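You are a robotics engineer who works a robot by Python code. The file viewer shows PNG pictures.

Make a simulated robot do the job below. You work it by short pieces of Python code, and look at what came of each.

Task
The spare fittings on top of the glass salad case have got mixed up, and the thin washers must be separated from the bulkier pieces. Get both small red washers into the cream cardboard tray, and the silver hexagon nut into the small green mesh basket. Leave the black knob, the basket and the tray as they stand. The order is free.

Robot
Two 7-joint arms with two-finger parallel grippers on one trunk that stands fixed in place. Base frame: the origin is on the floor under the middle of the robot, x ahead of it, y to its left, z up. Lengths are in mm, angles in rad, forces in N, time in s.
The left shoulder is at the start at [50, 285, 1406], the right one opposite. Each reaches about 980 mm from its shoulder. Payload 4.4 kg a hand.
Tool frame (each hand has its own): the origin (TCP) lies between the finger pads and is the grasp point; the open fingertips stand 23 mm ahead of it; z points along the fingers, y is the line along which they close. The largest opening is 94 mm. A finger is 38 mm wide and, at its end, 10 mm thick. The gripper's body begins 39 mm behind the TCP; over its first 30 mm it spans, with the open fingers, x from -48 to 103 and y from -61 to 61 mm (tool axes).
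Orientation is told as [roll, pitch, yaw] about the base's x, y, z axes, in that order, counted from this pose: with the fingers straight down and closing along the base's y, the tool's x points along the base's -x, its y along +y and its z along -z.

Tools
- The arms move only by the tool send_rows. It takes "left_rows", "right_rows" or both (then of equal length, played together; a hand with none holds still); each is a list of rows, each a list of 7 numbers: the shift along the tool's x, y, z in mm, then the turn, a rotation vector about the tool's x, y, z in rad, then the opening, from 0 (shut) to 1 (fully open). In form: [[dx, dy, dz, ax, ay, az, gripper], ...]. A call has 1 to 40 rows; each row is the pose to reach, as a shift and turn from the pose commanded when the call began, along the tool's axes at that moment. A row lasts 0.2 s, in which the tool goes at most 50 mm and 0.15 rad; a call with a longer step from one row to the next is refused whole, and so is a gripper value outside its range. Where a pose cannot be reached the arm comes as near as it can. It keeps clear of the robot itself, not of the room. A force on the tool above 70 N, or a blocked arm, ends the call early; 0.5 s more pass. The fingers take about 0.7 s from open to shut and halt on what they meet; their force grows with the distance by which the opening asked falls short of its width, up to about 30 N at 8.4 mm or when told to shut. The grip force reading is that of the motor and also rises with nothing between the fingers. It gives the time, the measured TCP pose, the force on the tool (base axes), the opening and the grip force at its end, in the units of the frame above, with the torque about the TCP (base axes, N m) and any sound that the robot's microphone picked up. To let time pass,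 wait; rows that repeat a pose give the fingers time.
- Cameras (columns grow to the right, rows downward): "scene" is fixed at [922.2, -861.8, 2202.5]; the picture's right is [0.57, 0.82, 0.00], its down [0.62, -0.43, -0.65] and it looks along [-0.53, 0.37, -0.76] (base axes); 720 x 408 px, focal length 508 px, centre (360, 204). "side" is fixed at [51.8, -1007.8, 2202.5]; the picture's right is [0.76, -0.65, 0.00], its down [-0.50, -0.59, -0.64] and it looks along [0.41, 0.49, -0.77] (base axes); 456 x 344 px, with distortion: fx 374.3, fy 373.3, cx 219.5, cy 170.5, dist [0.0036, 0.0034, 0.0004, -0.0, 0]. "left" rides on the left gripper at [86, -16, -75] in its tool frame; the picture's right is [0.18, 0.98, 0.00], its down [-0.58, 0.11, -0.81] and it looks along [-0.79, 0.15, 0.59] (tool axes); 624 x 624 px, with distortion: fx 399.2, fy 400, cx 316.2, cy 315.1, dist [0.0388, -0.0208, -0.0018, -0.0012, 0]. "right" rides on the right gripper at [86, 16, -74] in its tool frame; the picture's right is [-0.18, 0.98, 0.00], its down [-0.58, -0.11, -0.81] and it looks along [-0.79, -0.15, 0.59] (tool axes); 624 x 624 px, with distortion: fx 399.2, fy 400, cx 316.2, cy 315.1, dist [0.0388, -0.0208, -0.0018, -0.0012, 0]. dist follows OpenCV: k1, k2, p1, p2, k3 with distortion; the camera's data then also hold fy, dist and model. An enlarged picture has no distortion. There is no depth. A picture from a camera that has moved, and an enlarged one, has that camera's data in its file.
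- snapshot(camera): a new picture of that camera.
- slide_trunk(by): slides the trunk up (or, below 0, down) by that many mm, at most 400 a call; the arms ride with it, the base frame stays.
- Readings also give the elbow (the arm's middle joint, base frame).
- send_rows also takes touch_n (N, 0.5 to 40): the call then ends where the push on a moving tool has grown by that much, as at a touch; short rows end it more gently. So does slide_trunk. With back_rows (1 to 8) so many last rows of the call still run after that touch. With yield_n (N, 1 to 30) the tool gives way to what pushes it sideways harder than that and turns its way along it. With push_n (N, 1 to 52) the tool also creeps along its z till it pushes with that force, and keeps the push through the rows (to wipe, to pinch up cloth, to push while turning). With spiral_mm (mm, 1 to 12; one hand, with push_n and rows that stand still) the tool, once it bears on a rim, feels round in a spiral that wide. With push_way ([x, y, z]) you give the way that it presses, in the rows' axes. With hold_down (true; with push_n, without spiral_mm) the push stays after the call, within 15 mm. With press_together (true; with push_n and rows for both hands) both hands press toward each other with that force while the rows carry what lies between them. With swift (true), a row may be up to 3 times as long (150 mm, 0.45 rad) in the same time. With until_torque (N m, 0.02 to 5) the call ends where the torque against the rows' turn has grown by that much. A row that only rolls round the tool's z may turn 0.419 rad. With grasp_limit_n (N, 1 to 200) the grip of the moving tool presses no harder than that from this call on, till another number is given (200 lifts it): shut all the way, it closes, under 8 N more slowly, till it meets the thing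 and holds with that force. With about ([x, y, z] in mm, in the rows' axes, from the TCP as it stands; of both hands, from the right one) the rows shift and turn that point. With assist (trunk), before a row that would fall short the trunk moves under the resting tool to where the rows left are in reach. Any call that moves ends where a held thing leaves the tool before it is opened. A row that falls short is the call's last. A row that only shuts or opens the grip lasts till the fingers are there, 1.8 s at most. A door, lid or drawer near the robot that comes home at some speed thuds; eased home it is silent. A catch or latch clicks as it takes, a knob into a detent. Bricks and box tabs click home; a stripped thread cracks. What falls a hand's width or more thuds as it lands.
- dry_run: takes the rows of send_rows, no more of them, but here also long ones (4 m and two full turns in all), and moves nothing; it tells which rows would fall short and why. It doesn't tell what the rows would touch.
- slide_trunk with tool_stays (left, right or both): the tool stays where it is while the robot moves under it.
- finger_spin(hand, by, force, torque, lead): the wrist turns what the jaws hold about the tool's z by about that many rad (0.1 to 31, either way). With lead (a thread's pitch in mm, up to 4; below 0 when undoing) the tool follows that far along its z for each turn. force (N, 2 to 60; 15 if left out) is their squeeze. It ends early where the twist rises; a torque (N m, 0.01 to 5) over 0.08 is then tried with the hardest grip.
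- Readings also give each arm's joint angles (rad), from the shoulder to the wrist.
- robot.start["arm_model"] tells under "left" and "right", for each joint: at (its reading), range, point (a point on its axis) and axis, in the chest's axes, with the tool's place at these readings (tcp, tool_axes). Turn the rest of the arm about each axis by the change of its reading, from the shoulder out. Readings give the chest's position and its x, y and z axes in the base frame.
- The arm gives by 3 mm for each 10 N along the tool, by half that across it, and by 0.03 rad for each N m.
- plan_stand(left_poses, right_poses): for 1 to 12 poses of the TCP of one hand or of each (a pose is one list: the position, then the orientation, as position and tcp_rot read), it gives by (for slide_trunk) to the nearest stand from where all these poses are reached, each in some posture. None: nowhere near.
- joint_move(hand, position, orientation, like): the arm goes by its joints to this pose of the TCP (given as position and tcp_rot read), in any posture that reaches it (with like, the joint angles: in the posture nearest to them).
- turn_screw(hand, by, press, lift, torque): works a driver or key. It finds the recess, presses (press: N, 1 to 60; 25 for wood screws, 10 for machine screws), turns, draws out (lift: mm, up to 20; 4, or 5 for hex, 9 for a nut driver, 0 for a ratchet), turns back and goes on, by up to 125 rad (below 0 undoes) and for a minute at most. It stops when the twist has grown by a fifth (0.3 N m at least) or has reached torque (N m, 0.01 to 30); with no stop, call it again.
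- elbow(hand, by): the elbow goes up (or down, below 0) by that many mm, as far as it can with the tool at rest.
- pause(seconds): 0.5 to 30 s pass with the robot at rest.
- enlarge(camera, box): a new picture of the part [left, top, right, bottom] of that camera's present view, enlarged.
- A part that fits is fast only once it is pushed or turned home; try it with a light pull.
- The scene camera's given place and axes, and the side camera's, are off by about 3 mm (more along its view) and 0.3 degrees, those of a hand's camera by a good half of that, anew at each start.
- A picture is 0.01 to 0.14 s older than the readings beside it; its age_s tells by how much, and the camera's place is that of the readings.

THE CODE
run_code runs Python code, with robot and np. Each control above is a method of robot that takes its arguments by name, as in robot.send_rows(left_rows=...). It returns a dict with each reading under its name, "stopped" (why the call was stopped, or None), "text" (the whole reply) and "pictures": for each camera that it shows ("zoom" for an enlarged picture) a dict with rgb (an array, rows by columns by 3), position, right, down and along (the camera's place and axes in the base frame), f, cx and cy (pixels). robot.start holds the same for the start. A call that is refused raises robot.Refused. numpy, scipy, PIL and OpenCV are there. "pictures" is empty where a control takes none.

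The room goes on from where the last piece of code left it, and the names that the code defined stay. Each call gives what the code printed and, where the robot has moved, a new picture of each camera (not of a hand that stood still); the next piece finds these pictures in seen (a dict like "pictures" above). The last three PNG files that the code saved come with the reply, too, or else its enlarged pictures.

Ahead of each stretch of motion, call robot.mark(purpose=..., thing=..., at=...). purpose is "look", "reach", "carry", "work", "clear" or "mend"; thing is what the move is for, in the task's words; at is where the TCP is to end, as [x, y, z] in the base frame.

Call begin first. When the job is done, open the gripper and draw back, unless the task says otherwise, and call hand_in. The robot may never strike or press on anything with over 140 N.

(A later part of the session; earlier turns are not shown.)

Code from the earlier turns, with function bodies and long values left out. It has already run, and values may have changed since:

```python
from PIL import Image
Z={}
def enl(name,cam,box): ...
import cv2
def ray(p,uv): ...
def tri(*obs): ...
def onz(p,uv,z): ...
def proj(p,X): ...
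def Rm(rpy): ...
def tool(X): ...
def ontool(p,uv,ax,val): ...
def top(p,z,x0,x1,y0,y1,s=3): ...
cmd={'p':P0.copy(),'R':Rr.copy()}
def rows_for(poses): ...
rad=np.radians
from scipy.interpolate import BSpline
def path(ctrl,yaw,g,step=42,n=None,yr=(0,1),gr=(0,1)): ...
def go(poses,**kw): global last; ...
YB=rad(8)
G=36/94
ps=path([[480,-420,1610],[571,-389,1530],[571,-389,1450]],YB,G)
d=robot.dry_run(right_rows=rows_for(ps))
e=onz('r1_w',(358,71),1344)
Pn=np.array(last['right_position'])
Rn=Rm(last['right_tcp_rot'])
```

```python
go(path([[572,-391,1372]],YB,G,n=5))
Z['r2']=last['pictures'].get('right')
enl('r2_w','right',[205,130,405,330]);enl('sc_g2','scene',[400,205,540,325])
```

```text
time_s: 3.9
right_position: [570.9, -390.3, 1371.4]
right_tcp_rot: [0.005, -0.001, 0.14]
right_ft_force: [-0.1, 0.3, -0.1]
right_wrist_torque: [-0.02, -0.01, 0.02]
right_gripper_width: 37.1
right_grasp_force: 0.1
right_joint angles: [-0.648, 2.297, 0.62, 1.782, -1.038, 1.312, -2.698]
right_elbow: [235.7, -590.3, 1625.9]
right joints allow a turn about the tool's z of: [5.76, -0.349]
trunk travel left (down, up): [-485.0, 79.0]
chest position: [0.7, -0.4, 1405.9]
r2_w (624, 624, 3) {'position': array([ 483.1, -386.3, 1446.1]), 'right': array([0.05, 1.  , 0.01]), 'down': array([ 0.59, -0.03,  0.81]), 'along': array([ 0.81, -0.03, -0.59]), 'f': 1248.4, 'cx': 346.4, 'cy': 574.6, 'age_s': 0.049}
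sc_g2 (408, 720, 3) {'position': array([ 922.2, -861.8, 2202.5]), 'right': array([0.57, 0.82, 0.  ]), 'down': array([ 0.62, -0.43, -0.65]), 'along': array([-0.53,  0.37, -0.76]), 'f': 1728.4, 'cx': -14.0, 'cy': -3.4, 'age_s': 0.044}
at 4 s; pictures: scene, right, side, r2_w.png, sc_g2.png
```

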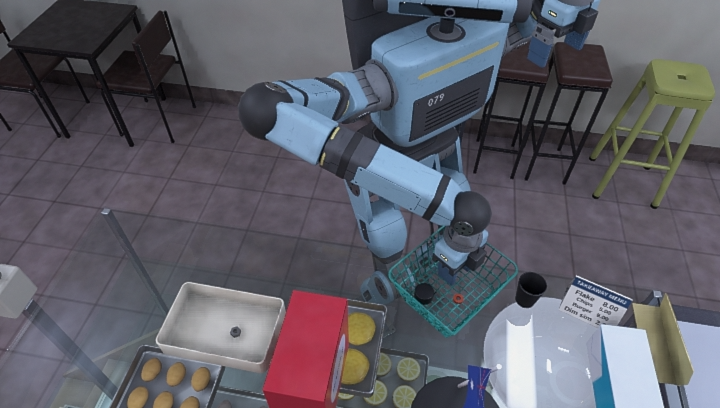

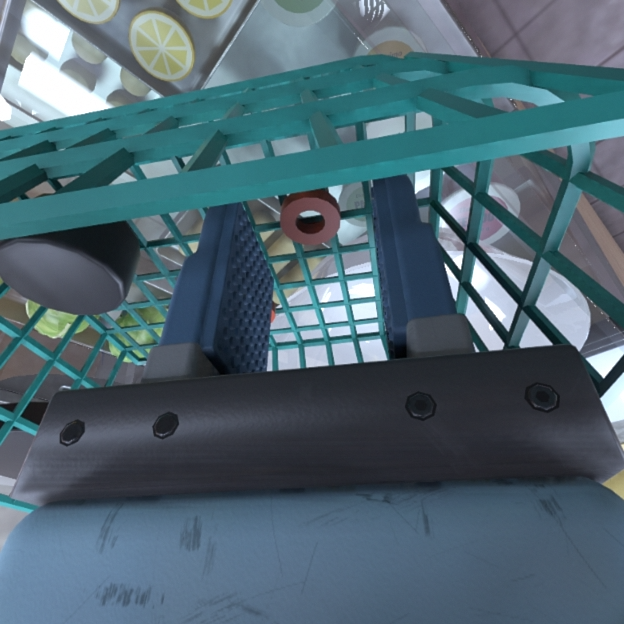

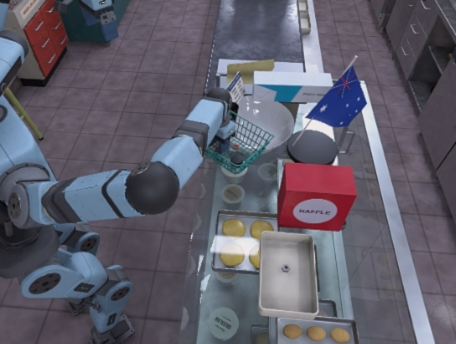

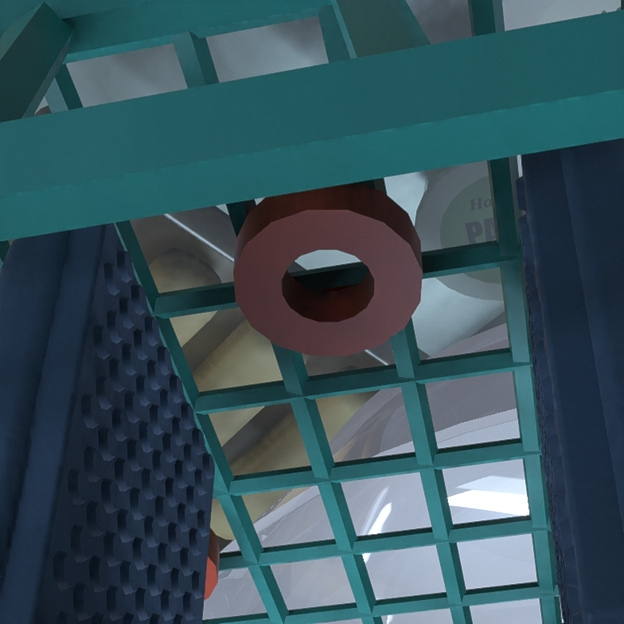

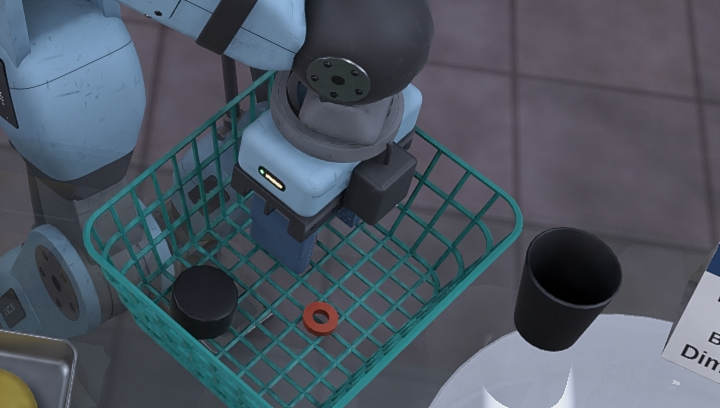

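```python
w=tri(('r1_w',(358.5,163)),('r2_w',(328,287)));print(w)
zt=w[0][2]-4.8+23+0.6
print(zt)
zs=np.r_[1369,1366.5,np.linspace(1365,zt,4)]
go([([572,-391,z],YB,G) for z in zs],touch_n=2)
```

```text
(array([ 571.98, -390.83, 1342.78]), [0.9, 0.9])
1361.5773164448922
time_s: 4.8
right_position: [570.9, -390.5, 1371.3]
right_tcp_rot: [0.005, -0.001, 0.14]
right_ft_force: [0.3, -0.2, -0.4]
right_wrist_torque: [0.05, -0.01, 0.0]
right_gripper_width: 37.1
right_grasp_force: 0.1
right_joint angles: [-0.646, 2.297, 0.618, 1.782, -1.038, 1.312, -2.698]
right_elbow: [235.7, -590.3, 1625.9]
right joints allow a turn about the tool's z of: [5.76, -0.349]
trunk travel left (down, up): [-485.0, 79.0]
chest position: [0.7, -0.6, 1405.9]
stopped in row 2 (right hand): the force on the tool changed by as much as was asked; the commanded pose now lies on the row's line, as far along as the tool got
at 5 s; pictures: scene, side
```

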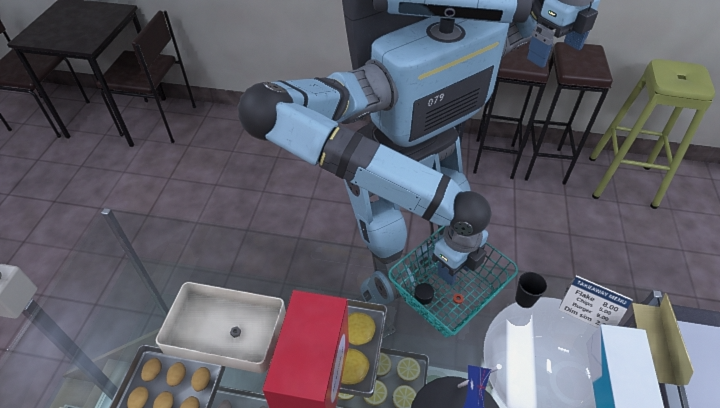

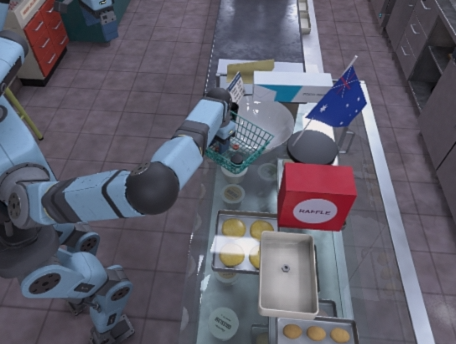

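```python
enl('r3_w','right',[205,130,405,330]);enl('sc_g3','scene',[400,205,540,325])
for a,b in [('r2_w','r3_w'),('sc_g2','sc_g3')]:
    print(cv2.phaseCorrelate(Z[a]['rgb'].mean(2),Z[b]['rgb'].mean(2)))
Z['r3']=robot.snapshot(camera='right')['pictures']['right']
Pn=np.array(last['right_position']);Rn=Rm(last['right_tcp_rot'])
for p,uv in [('r3',(300,190)),('r3',(10,238)),('r3',(620,135)),('r1',(520,20)),('r1',(492,170)),('r1',(470,300)),('r1',(330,355))]:
    print(p,uv,Rn.T@(onz(p,uv,1411)-Pn))
print(last['stopped'])
```

```text
r3_w (624, 624, 3) {'position': array([ 483. , -386.6, 1446.1]), 'right': array([0.05, 1.  , 0.01]), 'down': array([ 0.59, -0.03,  0.81]), 'along': array([ 0.81, -0.03, -0.59]), 'f': 1248.4, 'cx': 346.4, 'cy': 574.6, 'age_s': 0.037}
sc_g3 (408, 720, 3) {'position': array([ 922.2, -861.8, 2202.5]), 'right': array([0.57, 0.82, 0.  ]), 'down': array([ 0.62, -0.43, -0.65]), 'along': array([-0.53,  0.37, -0.76]), 'f': 1728.4, 'cx': -14.0, 'cy': -3.4, 'age_s': 0.032}
((1.648355956397154, 0.8072743919903473), 0.8178494957846324)
((-0.19493804685583882, 0.05459560308702294), 1.0012514928193366)
r3 (300, 190) [ 61.26  10.11 -39.71]
r3 (10, 238) [ 60.88 -24.19 -39.88]
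r3 (620, 135) [ 61.34  40.19 -39.56]
r1 (520, 20) [ 42.05  61.25 -39.44]
r1 (492, 170) [  1.82  61.52 -39.39]
r1 (470, 300) [-65.45  62.96 -39.32]
r1 (330, 355) [-101.39   -6.45  -39.63]
stopped in row 2 (right hand): the force on the tool changed by as much as was asked; the commanded pose now lies on the row's line, as far along as the tool got
at 5 s; pictures: r3_w.png, sc_g3.png
```

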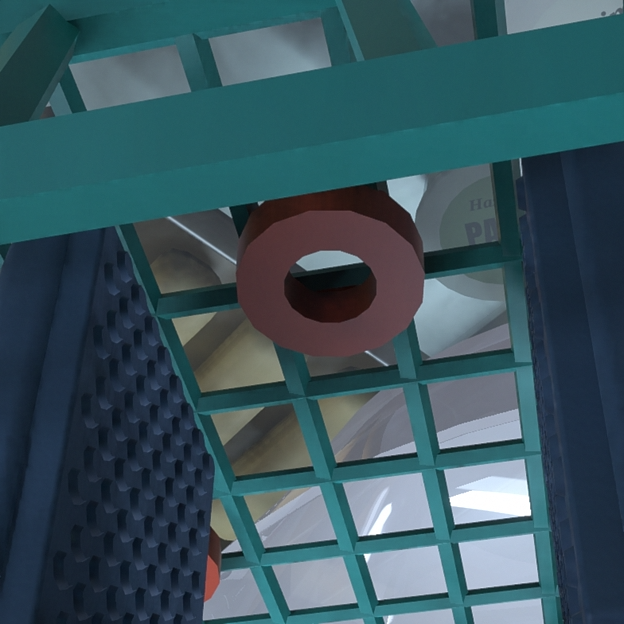

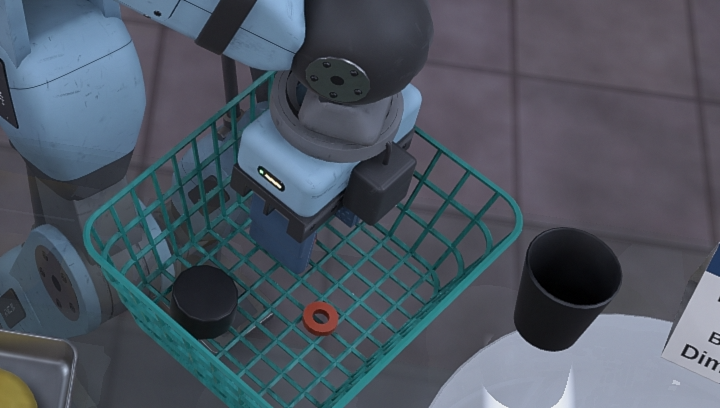

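```python
cmd.update(p=np.array([572,-391,1371.3]),R=Rm([0,0,YB]),yaw=YB)
zs=[1370.3,1368.6,1366.8,1365.1,1363.7,1362.6,1361.8]
go([([572,-391,z],YB,G) for z in zs],touch_n=4)
```

```text
time_s: 6.0
right_position: [570.7, -390.3, 1371.3]
right_tcp_rot: [0.005, 0.001, 0.14]
right_ft_force: [0.1, -0.6, 0.2]
right_wrist_torque: [0.04, 0.03, -0.01]
right_gripper_width: 37.1
right_grasp_force: 0.0
right_joint angles: [-0.646, 2.297, 0.618, 1.782, -1.037, 1.312, -2.698]
right_elbow: [235.7, -590.3, 1625.9]
right joints allow a turn about the tool's z of: [5.76, -0.349]
trunk travel left (down, up): [-485.0, 79.0]
chest position: [0.6, -0.6, 1405.9]
stopped in row 3 (right hand): the force on the tool changed by as much as was asked; the commanded pose now lies on the row's line, as far along as the tool got
at 6 s; pictures: scene, side
```

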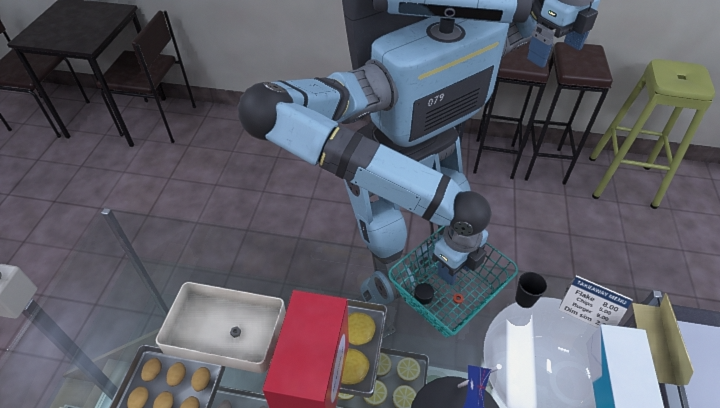

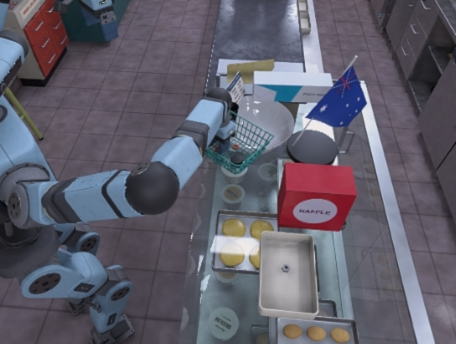

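```python
cmd.update(p=np.array([572,-391,1371.3]),R=Rm([0,0,YB]),yaw=YB)
robot.mark(purpose='mend',thing='first small red washer',at=[572,-391,1370])
r=go([([572,-391,1369.8],YB,G)]*3)
F=np.array(r['right_ft_force']);T=np.array(r['right_wrist_torque']);Rn=Rm(r['right_tcp_rot'])
Ft,Tt=Rn.T@F,Rn.T@T
print(Ft,Tt,np.cross(Ft,Tt)/(Ft@Ft)*1000)
enl('sc_g4','scene',[400,205,540,325]);enl('si_g4','side',[185,85,285,185]);enl('l4','left',[0,60,160,220])
```

```text
time_s: 6.6
right_position: [570.9, -390.3, 1371.1]
right_tcp_rot: [0.009, 0.0, 0.14]
right_ft_force: [-1.2, -0.1, 4.6]
right_mean force: [-0.75, 0.17, 3.38]
right_wrist_torque: [0.13, 0.07, -0.02]
right_gripper_width: 37.1
right_grasp_force: 0.0
right_joint angles: [-0.649, 2.297, 0.62, 1.78, -1.035, 1.311, -2.702]
right_elbow: [234.5, -592.8, 1626.0]
right joints allow a turn about the tool's z of: [5.76, -0.349]
trunk travel left (down, up): [-485.0, 79.0]
chest position: [0.2, -0.3, 1405.9]
[ 1.2   0.11 -4.6 ] [-0.14  0.05  0.02] [10.47 27.08  3.38]
sc_g4 (408, 720, 3) {'position': array([ 922.2, -861.8, 2202.5]), 'right': array([0.57, 0.82, 0.  ]), 'down': array([ 0.62, -0.43, -0.65]), 'along': array([-0.53,  0.37, -0.76]), 'f': 1728.4, 'cx': -14.0, 'cy': -3.4, 'age_s': 0.039}
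si_g4 (347, 456, 3) {'position': array([   51.8, -1007.8,  2202.5]), 'right': array([ 0.76, -0.65,  0.  ]), 'down': array([-0.5 , -0.59, -0.64]), 'along': array([ 0.41,  0.49, -0.77]), 'f': 1294.0, 'cx': 174.3, 'cy': 296.4, 'age_s': 0.035}
l4 (624, 624, 3) {'position': array([ 340. ,  -75.8, 1746.5]), 'right': array([-0.19,  0.98, -0.  ]), 'down': array([0.58, 0.11, 0.81]), 'along': array([ 0.79,  0.15, -0.59]), 'f': 1585.4, 'cx': 1231.6, 'cy': 991.8, 'age_s': 0.022}
at 7 s; pictures: scene, side, sc_g4.png, si_g4.png, l4.png
```

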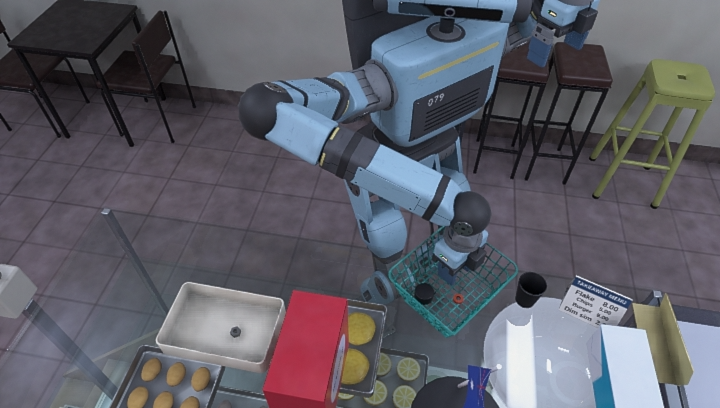

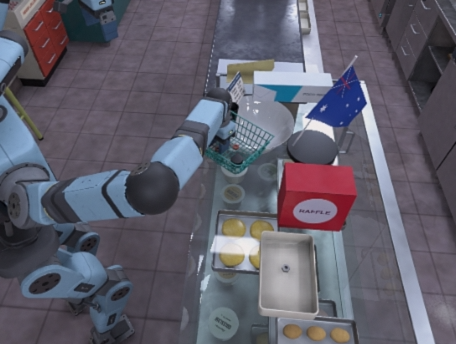

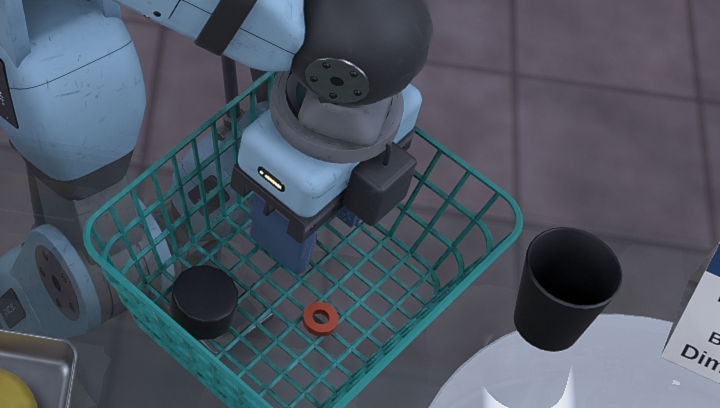

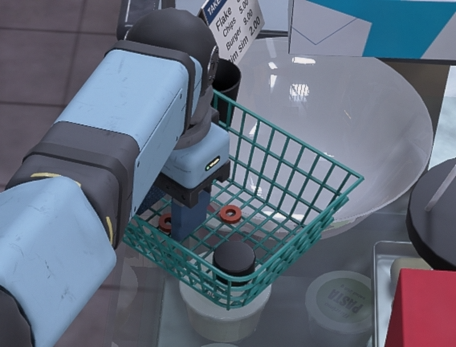

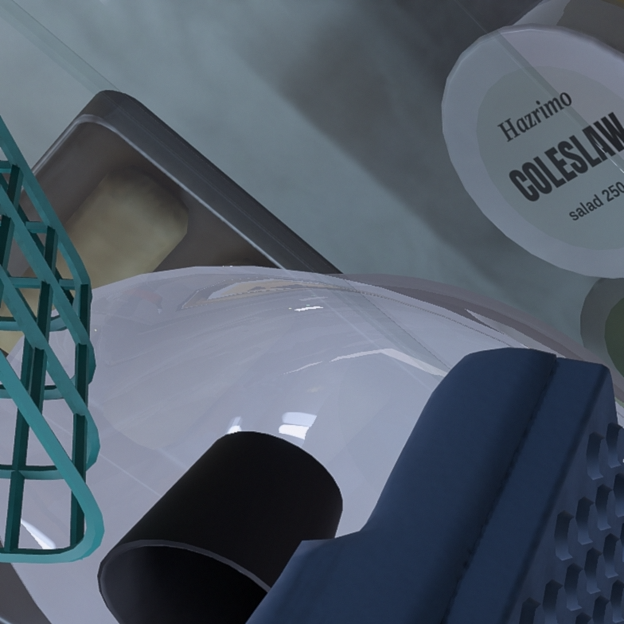

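```python
u=np.array([np.cos(YB),np.sin(YB),0]);v=np.array([-np.sin(YB),np.cos(YB),0])
A=np.array([572,-391,0])-3.5*v+4*u
G2=27/94
robot.mark(purpose='mend',thing='first small red washer',at=[float(A[0]),float(A[1]),1362])
go([(A+[0,0,1372.5]+1.7*v-2*u,YB,32/94),(A+[0,0,1372.5],YB,G2)])
enl('r5_w','right',[205,130,405,330])
```

```text
time_s: 7.3
right_position: [577.0, -393.0, 1372.3]
right_tcp_rot: [0.003, 0.006, 0.139]
right_ft_force: [-0.5, -0.1, -0.4]
right_wrist_torque: [-0.04, -0.01, 0.02]
right_gripper_width: 27.2
right_grasp_force: 0.1
right_joint angles: [-0.656, 2.306, 0.621, 1.759, -1.031, 1.321, -2.714]
right_elbow: [240.3, -587.8, 1627.2]
right joints allow a turn about the tool's z of: [5.934, -0.349]
trunk travel left (down, up): [-485.0, 79.0]
chest position: [0.9, -0.6, 1405.9]
r5_w (624, 624, 3) {'position': array([ 490.4, -388. , 1446.7]), 'right': array([0.04, 1.  , 0.  ]), 'down': array([ 0.6 , -0.03,  0.8 ]), 'along': array([ 0.8 , -0.03, -0.6 ]), 'f': 1248.4, 'cx': 346.4, 'cy': 574.6, 'age_s': 0.027}
at 7 s; pictures: scene, right, side, r5_w.png
```

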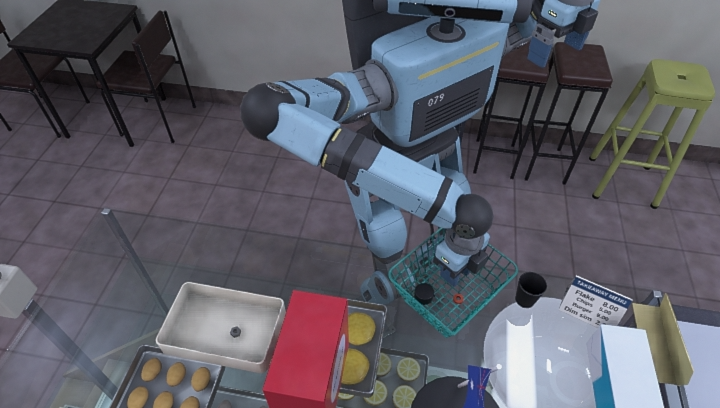

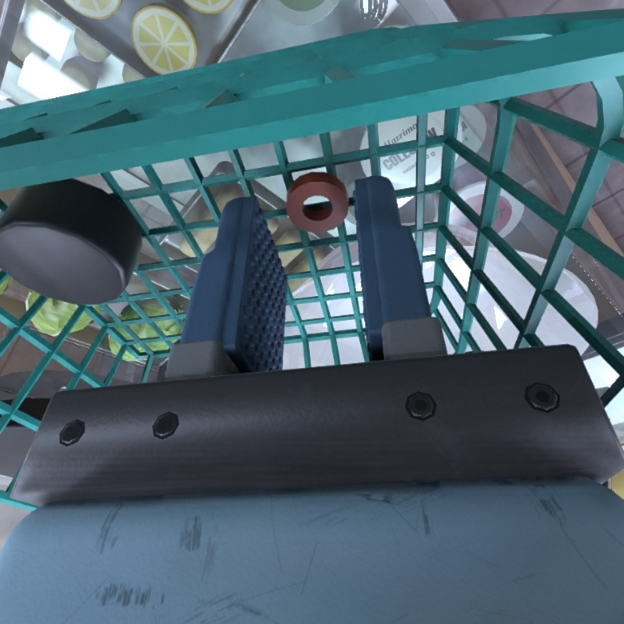

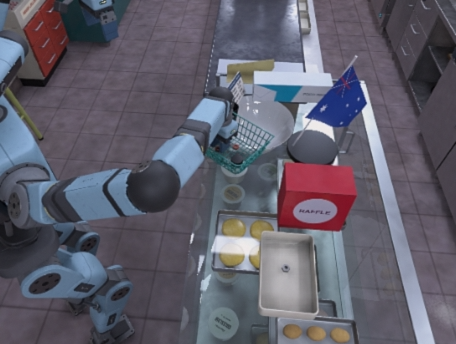

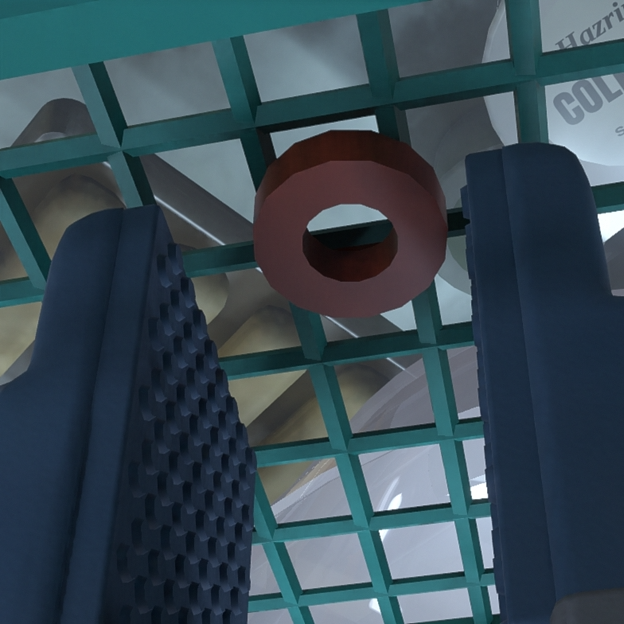

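```python
robot.mark(purpose='reach',thing='first small red washer',at=[float(A[0]),float(A[1]),1362])
zs=[1370.8,1368.8,1366.8,1365.1,1363.7,1362.6,1361.8]
go([(A+[0,0,z],YB,G2) for z in zs],touch_n=3)
enl('r6_w','right',[205,130,405,330])
```

```text
time_s: 8.4
right_position: [576.8, -392.8, 1371.9]
right_tcp_rot: [0.003, 0.006, 0.139]
right_ft_force: [0.0, -0.3, -0.1]
right_wrist_torque: [0.01, 0.01, 0.01]
right_gripper_width: 27.2
right_grasp_force: 0.0
right_joint angles: [-0.656, 2.306, 0.62, 1.761, -1.031, 1.318, -2.712]
right_elbow: [240.3, -587.8, 1627.2]
right joints allow a turn about the tool's z of: [5.934, -0.349]
trunk travel left (down, up): [-485.0, 79.0]
chest position: [0.7, -0.6, 1405.9]
stopped in row 3 (right hand): the force on the tool changed by as much as was asked; the commanded pose now lies on the row's line, as far along as the tool got
r6_w (624, 624, 3) {'position': array([ 490.1, -387.7, 1446.2]), 'right': array([0.04, 1.  , 0.  ]), 'down': array([ 0.6 , -0.03,  0.8 ]), 'along': array([ 0.8 , -0.03, -0.6 ]), 'f': 1248.4, 'cx': 346.4, 'cy': 574.6, 'age_s': 0.025}
at 8 s; pictures: scene, side, r6_w.png
```

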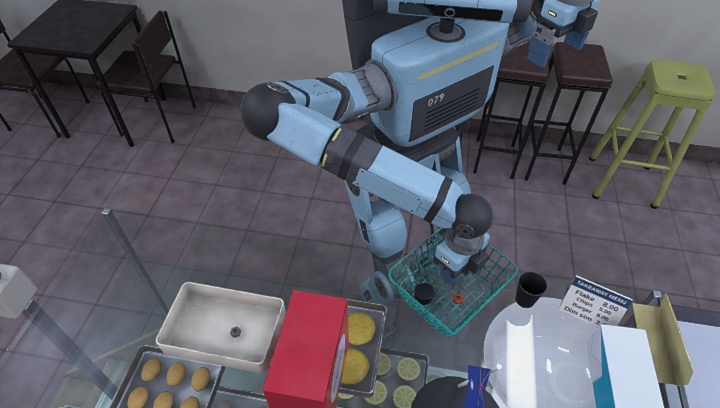

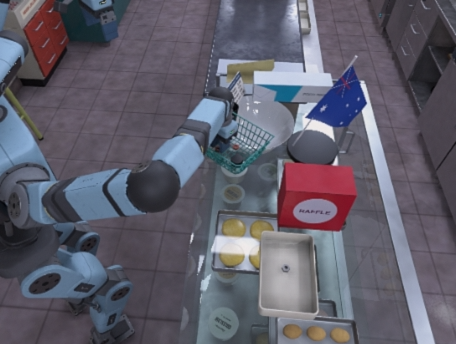

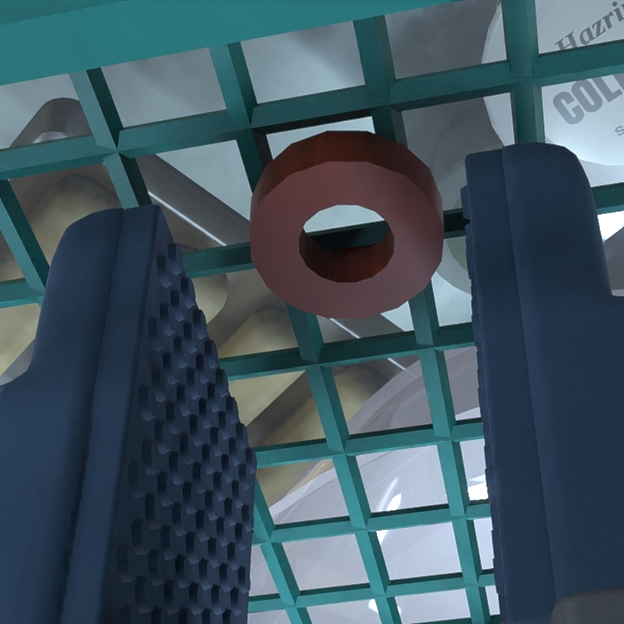

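```python
Z['r6']=robot.snapshot(camera='right')['pictures']['right']
Pn=np.array(last['right_position']);Rn=Rm(last['right_tcp_rot'])
def topt(p,z,s=3):
    if isinstance(p,str): p=Z[p]
    us=np.arange(120,-80,-1/s);vs=np.arange(80,-150,-1/s)
    U,Vv=np.meshgrid(us,vs,indexing='ij');P=np.array([Pn[0],Pn[1],z])+U[...,None]*u+Vv[...,None]*v
    uv=proj(p,P);im=cv2.remap(p['rgb'],uv[0].astype('f4'),uv[1].astype('f4'),cv2.INTER_LINEAR)
    for x in range(-60,120,20):
        r=int((120-x)*s);cv2.line(im,(0,r),(im.shape[1],r),(255,255,0),1);cv2.putText(im,str(x),(0,r-2),0,0.4,(255,255,0))
    for y in range(-140,80,20):
        c=int((80-y)*s);cv2.line(im,(c,0),(c,im.shape[0]),(255,255,0),1);cv2.putText(im,str(y),(c+2,12),0,0.4,(255,255,0))
    cv2.rectangle(im,(int((80-47)*s),int((120-26)*s)),(int((80+47)*s),int((120+26)*s)),(255,0,0),2)
    return im
Image.fromarray(np.hstack([topt('r1',1338.5),topt('r6',1338.5)])).save('t1.png')
Image.fromarray(np.hstack([topt('r1',1359),topt('sc_b',1338.5)])).save('t2.png')
```

```text
at 8 s; pictures: t1.png, t2.png
```

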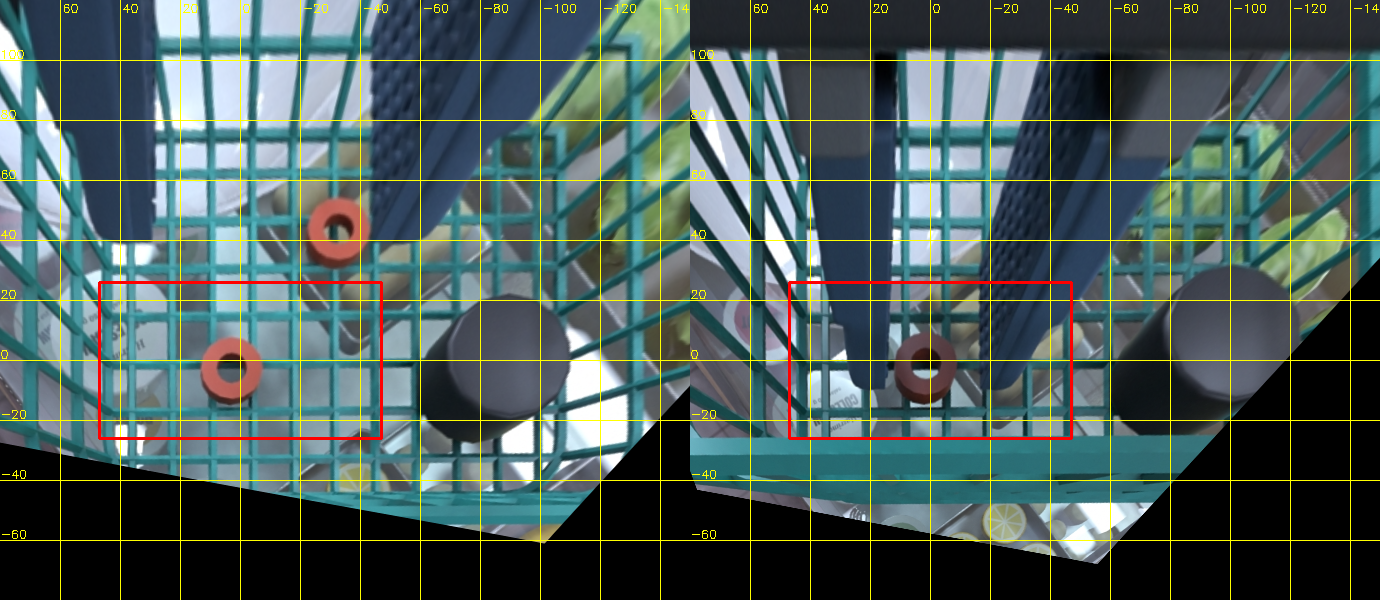

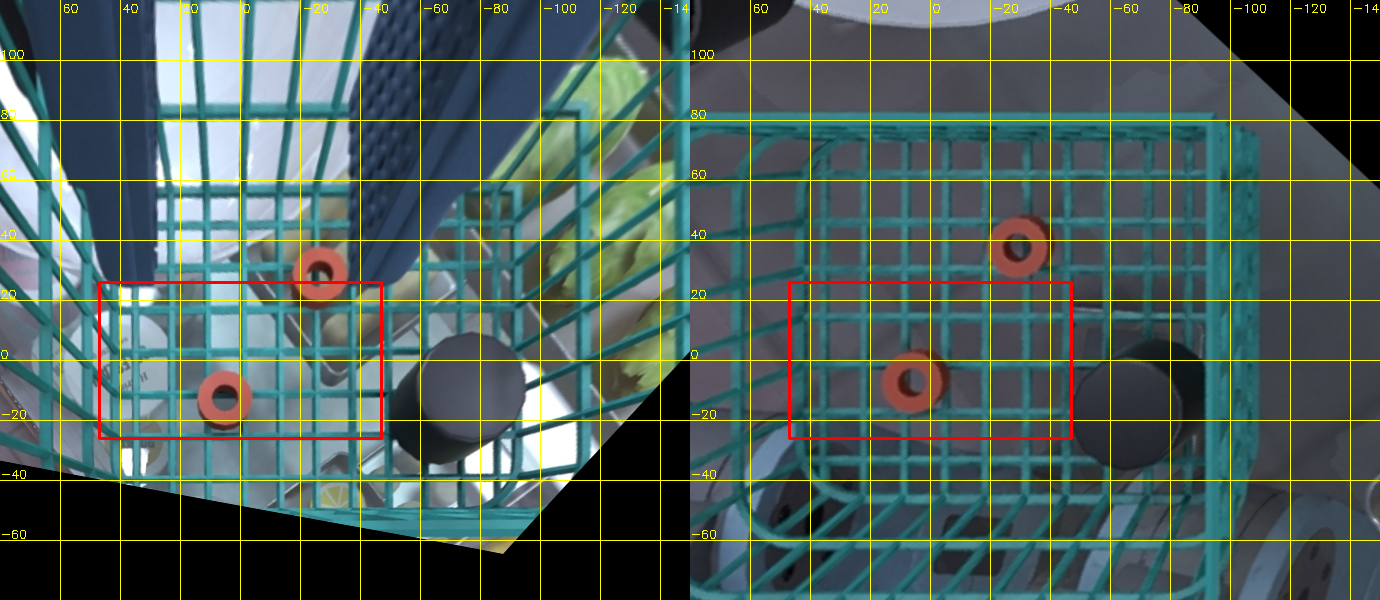

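```python
cmd.update(p=A+[0,0,1371.9],R=Rm([0,0,YB]),yaw=YB)
A2=A-11*v
G3=50/94
robot.mark(purpose='mend',thing='first small red washer',at=[float(A2[0]),float(A2[1]),1362])
go([(A-3*v+[0,0,1373],YB,38/94),(A-8*v+[0,0,1373],YB,47/94),(A2+[0,0,1373],YB,G3)])
zs=[1371,1368.8,1366.8,1365.1,1363.7,1362.6,1361.8]
go([(A2+[0,0,z],YB,G3) for z in zs],touch_n=3)
enl('r7_w','right',[195,110,435,350])
```

```text
time_s: 9.3
right_position: [578.1, -402.9, 1372.6]
right_tcp_rot: [0.001, 0.006, 0.141]
right_ft_force: [-0.7, -0.3, -0.3]
right_wrist_torque: [0.04, 0.03, -0.03]
right_gripper_width: 50.1
right_grasp_force: 0.1
right_joint angles: [-0.653, 2.292, 0.613, 1.749, -1.038, 1.328, -2.733]
right_elbow: [234.5, -591.6, 1622.8]
right joints allow a turn about the tool's z of: [5.934, -0.349]
trunk travel left (down, up): [-485.0, 79.0]
chest position: [0.8, -0.6, 1405.9]
time_s: 11.0
right_position: [577.1, -403.2, 1363.6]
right_tcp_rot: [0.001, 0.006, 0.139]
right_ft_force: [1.0, 0.9, 1.6]
right_wrist_torque: [-0.04, -0.05, 0.01]
right_gripper_width: 50.1
right_grasp_force: 0.0
right_joint angles: [-0.665, 2.29, 0.606, 1.756, -1.047, 1.309, -2.728]
right_elbow: [240.5, -595.5, 1618.8]
right joints allow a turn about the tool's z of: [5.934, -0.349]
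trunk travel left (down, up): [-485.0, 79.0]
chest position: [0.7, -0.6, 1405.9]
r7_w (624, 624, 3) {'position': array([ 490.1, -398.7, 1436.9]), 'right': array([0.04, 1.  , 0.  ]), 'down': array([ 0.59, -0.03,  0.8 ]), 'along': array([ 0.8 , -0.03, -0.6 ]), 'f': 1041.3, 'cx': 314.7, 'cy': 530.5, 'age_s': 0.037}
at 11 s; pictures: scene, right, side, r7_w.png
```

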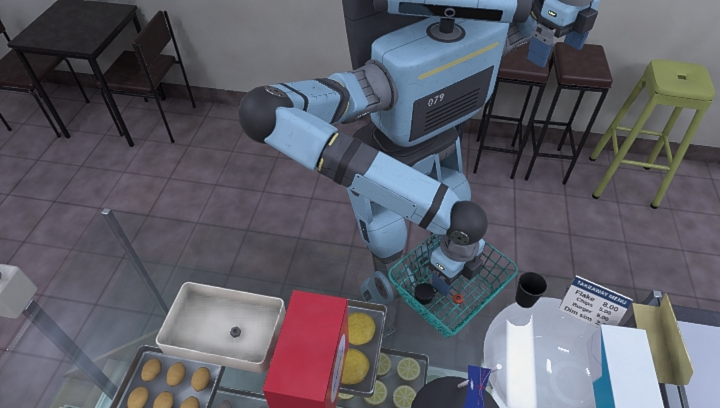

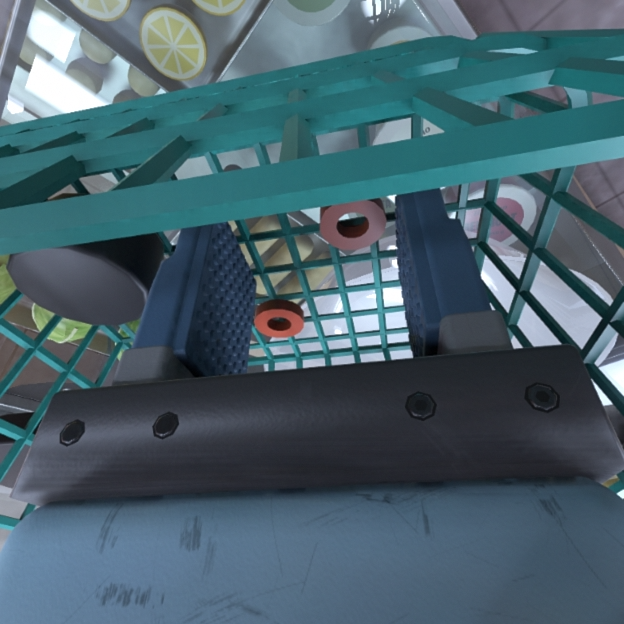

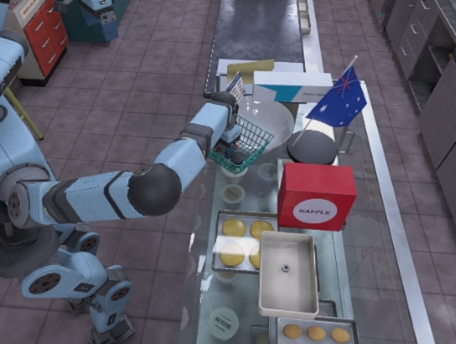

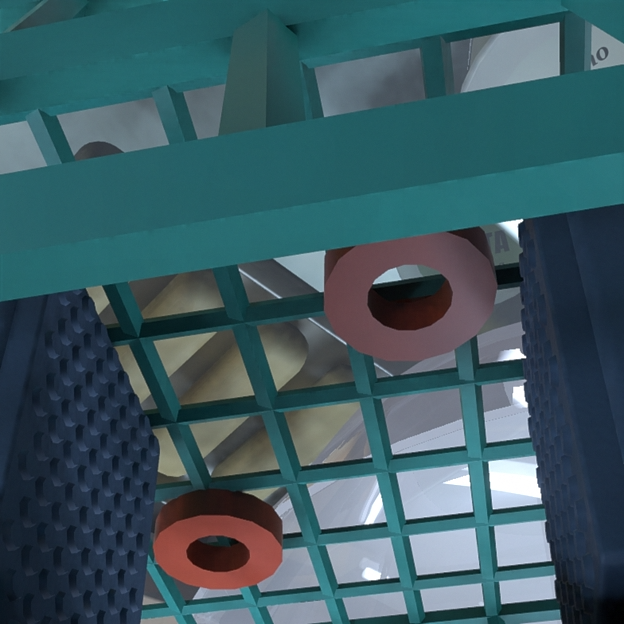

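```python
robot.mark(purpose='reach',thing='first small red washer',at=[float(A2[0]),float(A2[1]),1362.6])
go([(A2+[0,0,1362.6],YB,w/94) for w in (44,37,30,23,16,8,0)],grasp_limit_n=18)
enl('r8_w','right',[195,110,435,350])
```

```text
time_s: 13.6
right_position: [577.1, -403.3, 1364.0]
right_tcp_rot: [0.001, 0.006, 0.139]
right_ft_force: [0.5, -1.0, 0.0]
right_mean force: [0.19, 0.2, -0.12]
right_wrist_torque: [0.04, 0.03, 0.0]
right_gripper_width: 18.7
right_grasp_force: 17.1
right_joint angles: [-0.665, 2.292, 0.606, 1.756, -1.047, 1.309, -2.728]
right_elbow: [240.5, -595.5, 1618.8]
right joints allow a turn about the tool's z of: [5.934, -0.349]
trunk travel left (down, up): [-485.0, 79.0]
chest position: [0.7, -0.6, 1405.9]
r8_w (624, 624, 3) {'position': array([ 490. , -398.7, 1437.3]), 'right': array([0.04, 1.  , 0.  ]), 'down': array([ 0.59, -0.03,  0.8 ]), 'along': array([ 0.8 , -0.03, -0.6 ]), 'f': 1041.3, 'cx': 314.7, 'cy': 530.5, 'age_s': 0.033}
at 14 s; pictures: scene, right, side, r8_w.png
```

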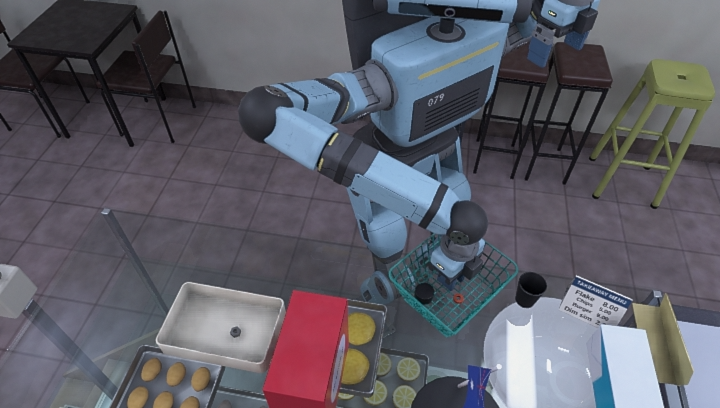

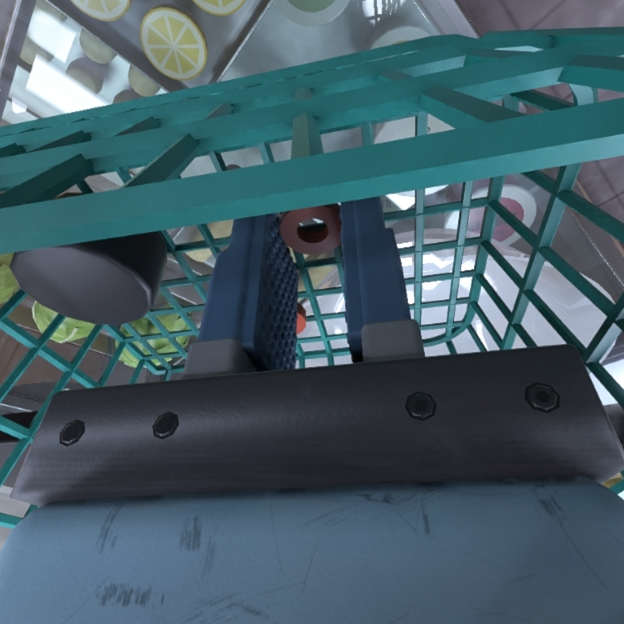

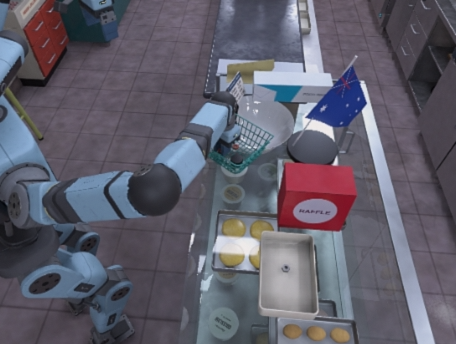

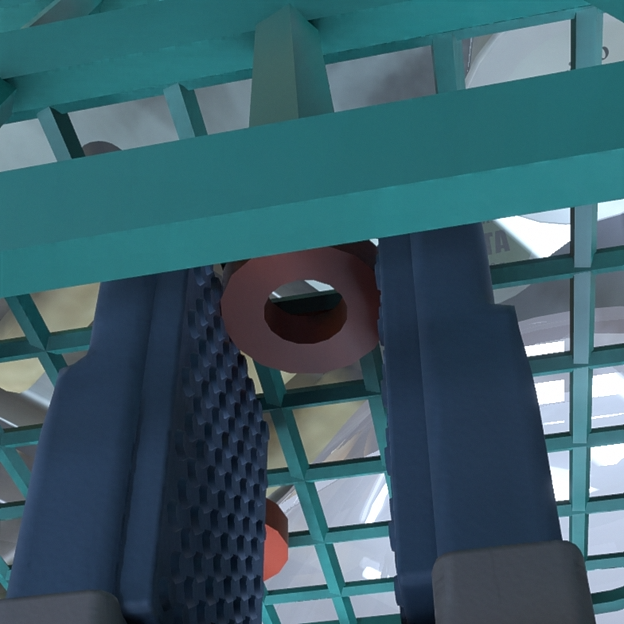

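```python
RED=np.array([[511.6,-706],[573.4,-643.5],[688.8,-760.5],[625.5,-822]],np.float32)
def clear_red(ps):
    pts=[(x,y,-39) for x in(-30,30) for y in(-50,50)]+[(-48,y,-43) for y in(-20,20)]+[(103,y,-55) for y in(-2,34)]+[(x,y,23) for x in(-19,19) for y in(-25,25)]
    m=1e9
    for p,yaw,g in ps:
        for t in pts:
            X=p+Rm([0,0,yaw])@t
            dh=max(0,-cv2.pointPolygonTest(RED,(float(X[0]),float(X[1])),True));m=min(m,np.hypot(dh,max(0,X[2]-1502)))
    return m
YT=rad(-46)
B1=np.array([398,-838,0.])
ps=path([A2+[0,0,1420],A2+[0,0,1470],[540,-450,1510],[420,-620,1510],[395,-790,1490],B1+[0,0,1450],B1+[0,0,1415],B1+[0,0,1378]],YT,0,yr=(.17,.85))
print(len(ps),clear_red(ps));print(np.array([[*p,y] for p,y,g in ps]))
d=robot.dry_run(right_rows=rows_for(ps));print(d['text'])
if 'every row' in d['text'] and clear_red(ps)>35:
    robot.mark(purpose='carry',thing='first small red washer',at=[398,-838,1364])
    go(ps)
```

```text
19 62.26612182797663
[[ 577.98 -404.8  1370.93    0.14]
 [ 577.93 -404.86 1393.13    0.14]
 [ 577.11 -405.83 1429.18    0.14]
 [ 569.93 -414.39 1468.85    0.14]
 [ 549.61 -439.77 1493.7     0.06]
 [ 525.41 -472.06 1503.56   -0.02]
 [ 501.35 -505.79 1507.47   -0.11]
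 [ 478.43 -540.52 1508.79   -0.2 ]
 [ 457.27 -576.36 1508.53   -0.28]
 [ 438.65 -613.55 1507.03   -0.37]
 [ 423.66 -652.28 1504.4    -0.46]
 [ 412.39 -692.15 1500.44   -0.54]
 [ 404.44 -732.59 1494.67   -0.63]
 [ 399.35 -772.91 1485.75   -0.72]
 [ 397.02 -810.79 1469.09   -0.8 ]
 [ 397.78 -834.53 1436.04   -0.8 ]
 [ 397.99 -837.86 1402.98   -0.8 ]
 [ 398.   -838.   1383.55   -0.8 ]
 [ 398.   -838.   1378.     -0.8 ]]
every row is in reach
time_s: 17.9
right_position: [397.6, -837.4, 1377.5]
right_tcp_rot: [-0.003, 0.003, -0.802]
right_ft_force: [0.6, -0.2, -0.5]
right_wrist_torque: [0.03, 0.02, 0.0]
right_gripper_width: 18.7
right_grasp_force: 17.5
right_joint angles: [0.407, 1.838, -0.405, 1.346, -1.337, 1.642, -2.663]
right_elbow: [26.7, -691.2, 1508.2]
right joints allow a turn about the tool's z of: [6.283, -0.349]
trunk travel left (down, up): [-485.0, 79.0]
chest position: [0.8, -0.8, 1406.4]
at 18 s; pictures: scene, right, side
```

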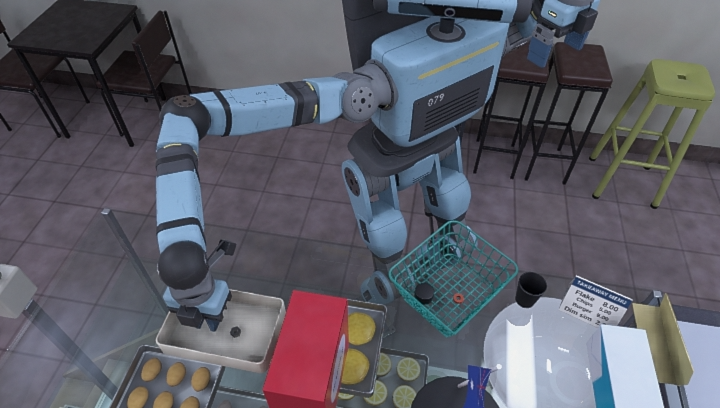

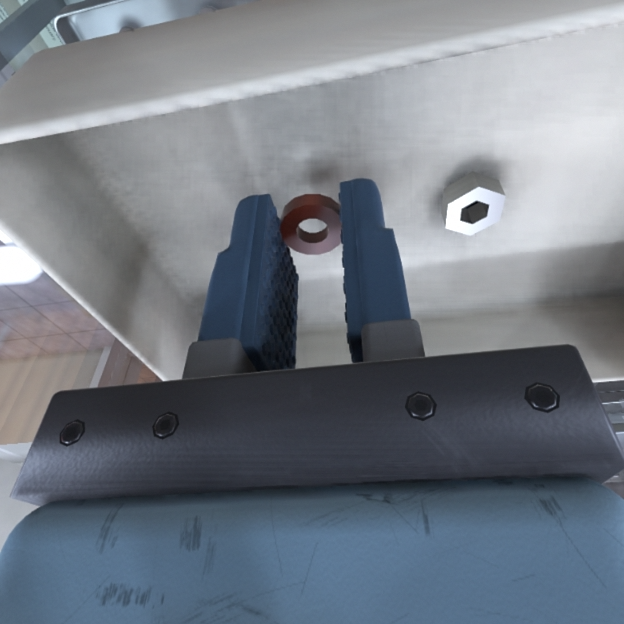

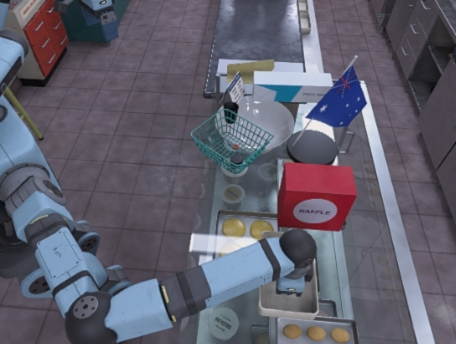

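```python
Z['r9']=seen['right']
enl('r9_n','right',[425,160,525,260]);enl('sc_g9','scene',[130,220,330,350])
print(tri(('r9',(475,212)),('sc_n',(363,193))),tri(('r9',(475,212)),('sc_n',(363,193)),('si_t',(196,157))))
```

```text
r9_n (624, 624, 3) {'position': array([ 349.9, -763.5, 1451.3]), 'right': array([ 0.83,  0.55, -0.  ]), 'down': array([ 0.33, -0.49,  0.8 ]), 'along': array([ 0.44, -0.67, -0.59]), 'f': 2511.9, 'cx': -679.8, 'cy': 965.3, 'age_s': 0.042}
sc_g9 (408, 720, 3) {'position': array([ 922.2, -861.8, 2202.5]), 'right': array([0.57, 0.82, 0.  ]), 'down': array([ 0.62, -0.43, -0.65]), 'along': array([-0.53,  0.37, -0.76]), 'f': 1595.4, 'cx': 768.0, 'cy': -50.2, 'age_s': 0.038}
(array([ 438.45, -803.47, 1348.47]), [2.2, 2.2]) (array([ 437.06, -804.51, 1346.29]), [2.5, 3.4, 3.3])
at 18 s; pictures: r9_n.png, sc_g9.png
```

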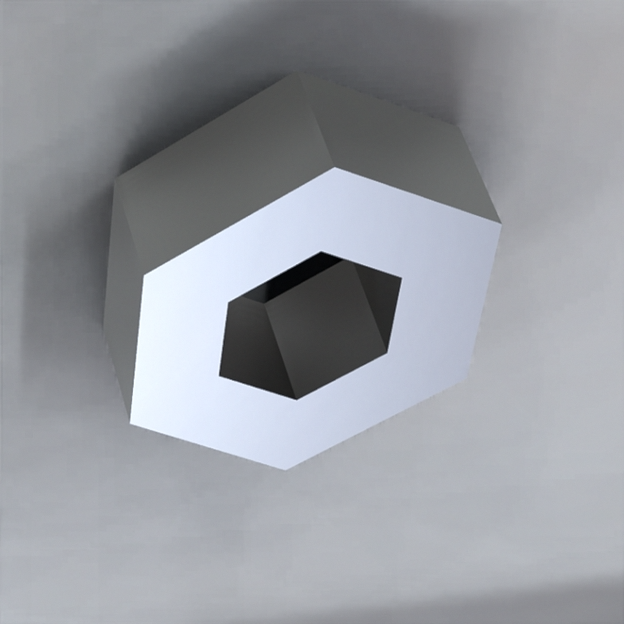

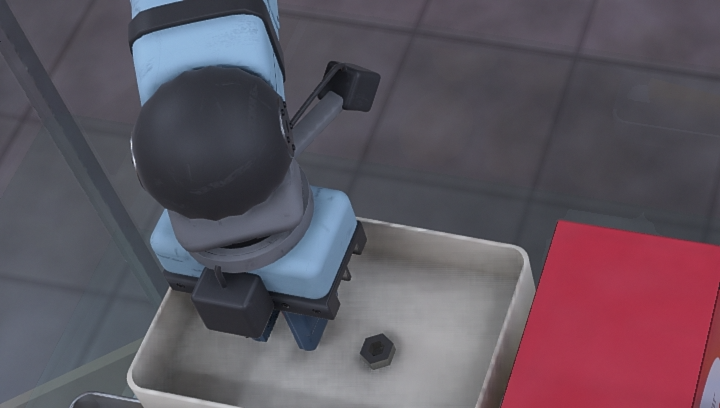

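```python
for z in (1345,1348):
    V=np.array([onz('r9_n',uv,z) for uv in [(335,167),(501,223),(468,377),(287,470),(130,423),(144,275)]])
    c=V.mean(0);print(c,np.linalg.norm(V-c,axis=1),np.degrees(np.arctan2((V-c)[:,1],(V-c)[:,0])),[proj('r9_n',V[0]-[0,0,h]) for h in (7,8)])
go([(B1+[0,0,z],YT,0) for z in (1375,1371,1368,1366,1364.5,1363.3,1362.3)],touch_n=3)
```

```text
[ 440.98 -807.29 1345.  ] [10.14 10.12 10.18 10.2  10.19 10.16] [ 134.07   74.59   14.45  -45.54 -105.91 -165.75] [array([303.03,  83.37]), array([298.62,  71.82])]
[ 438.41 -806.05 1348.  ] [9.85 9.84 9.89 9.92 9.9  9.88] [ 134.07   74.59   14.45  -45.54 -105.91 -165.75] [array([302.13,  81.01]), array([297.6 ,  69.15])]
time_s: 19.6
right_position: [396.1, -836.8, 1361.6]
right_tcp_rot: [-0.003, 0.001, -0.802]
right_ft_force: [-0.5, -1.7, 2.0]
right_wrist_torque: [0.0, 0.0, -0.02]
right_gripper_width: 18.7
right_grasp_force: 17.5
right_joint angles: [0.422, 1.836, -0.452, 1.358, -1.333, 1.609, -2.662]
right_elbow: [26.1, -695.5, 1505.1]
right joints allow a turn about the tool's z of: [6.283, -0.349]
trunk travel left (down, up): [-485.0, 79.0]
chest position: [0.6, -0.4, 1406.4]
at 20 s; pictures: scene, right, side
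```

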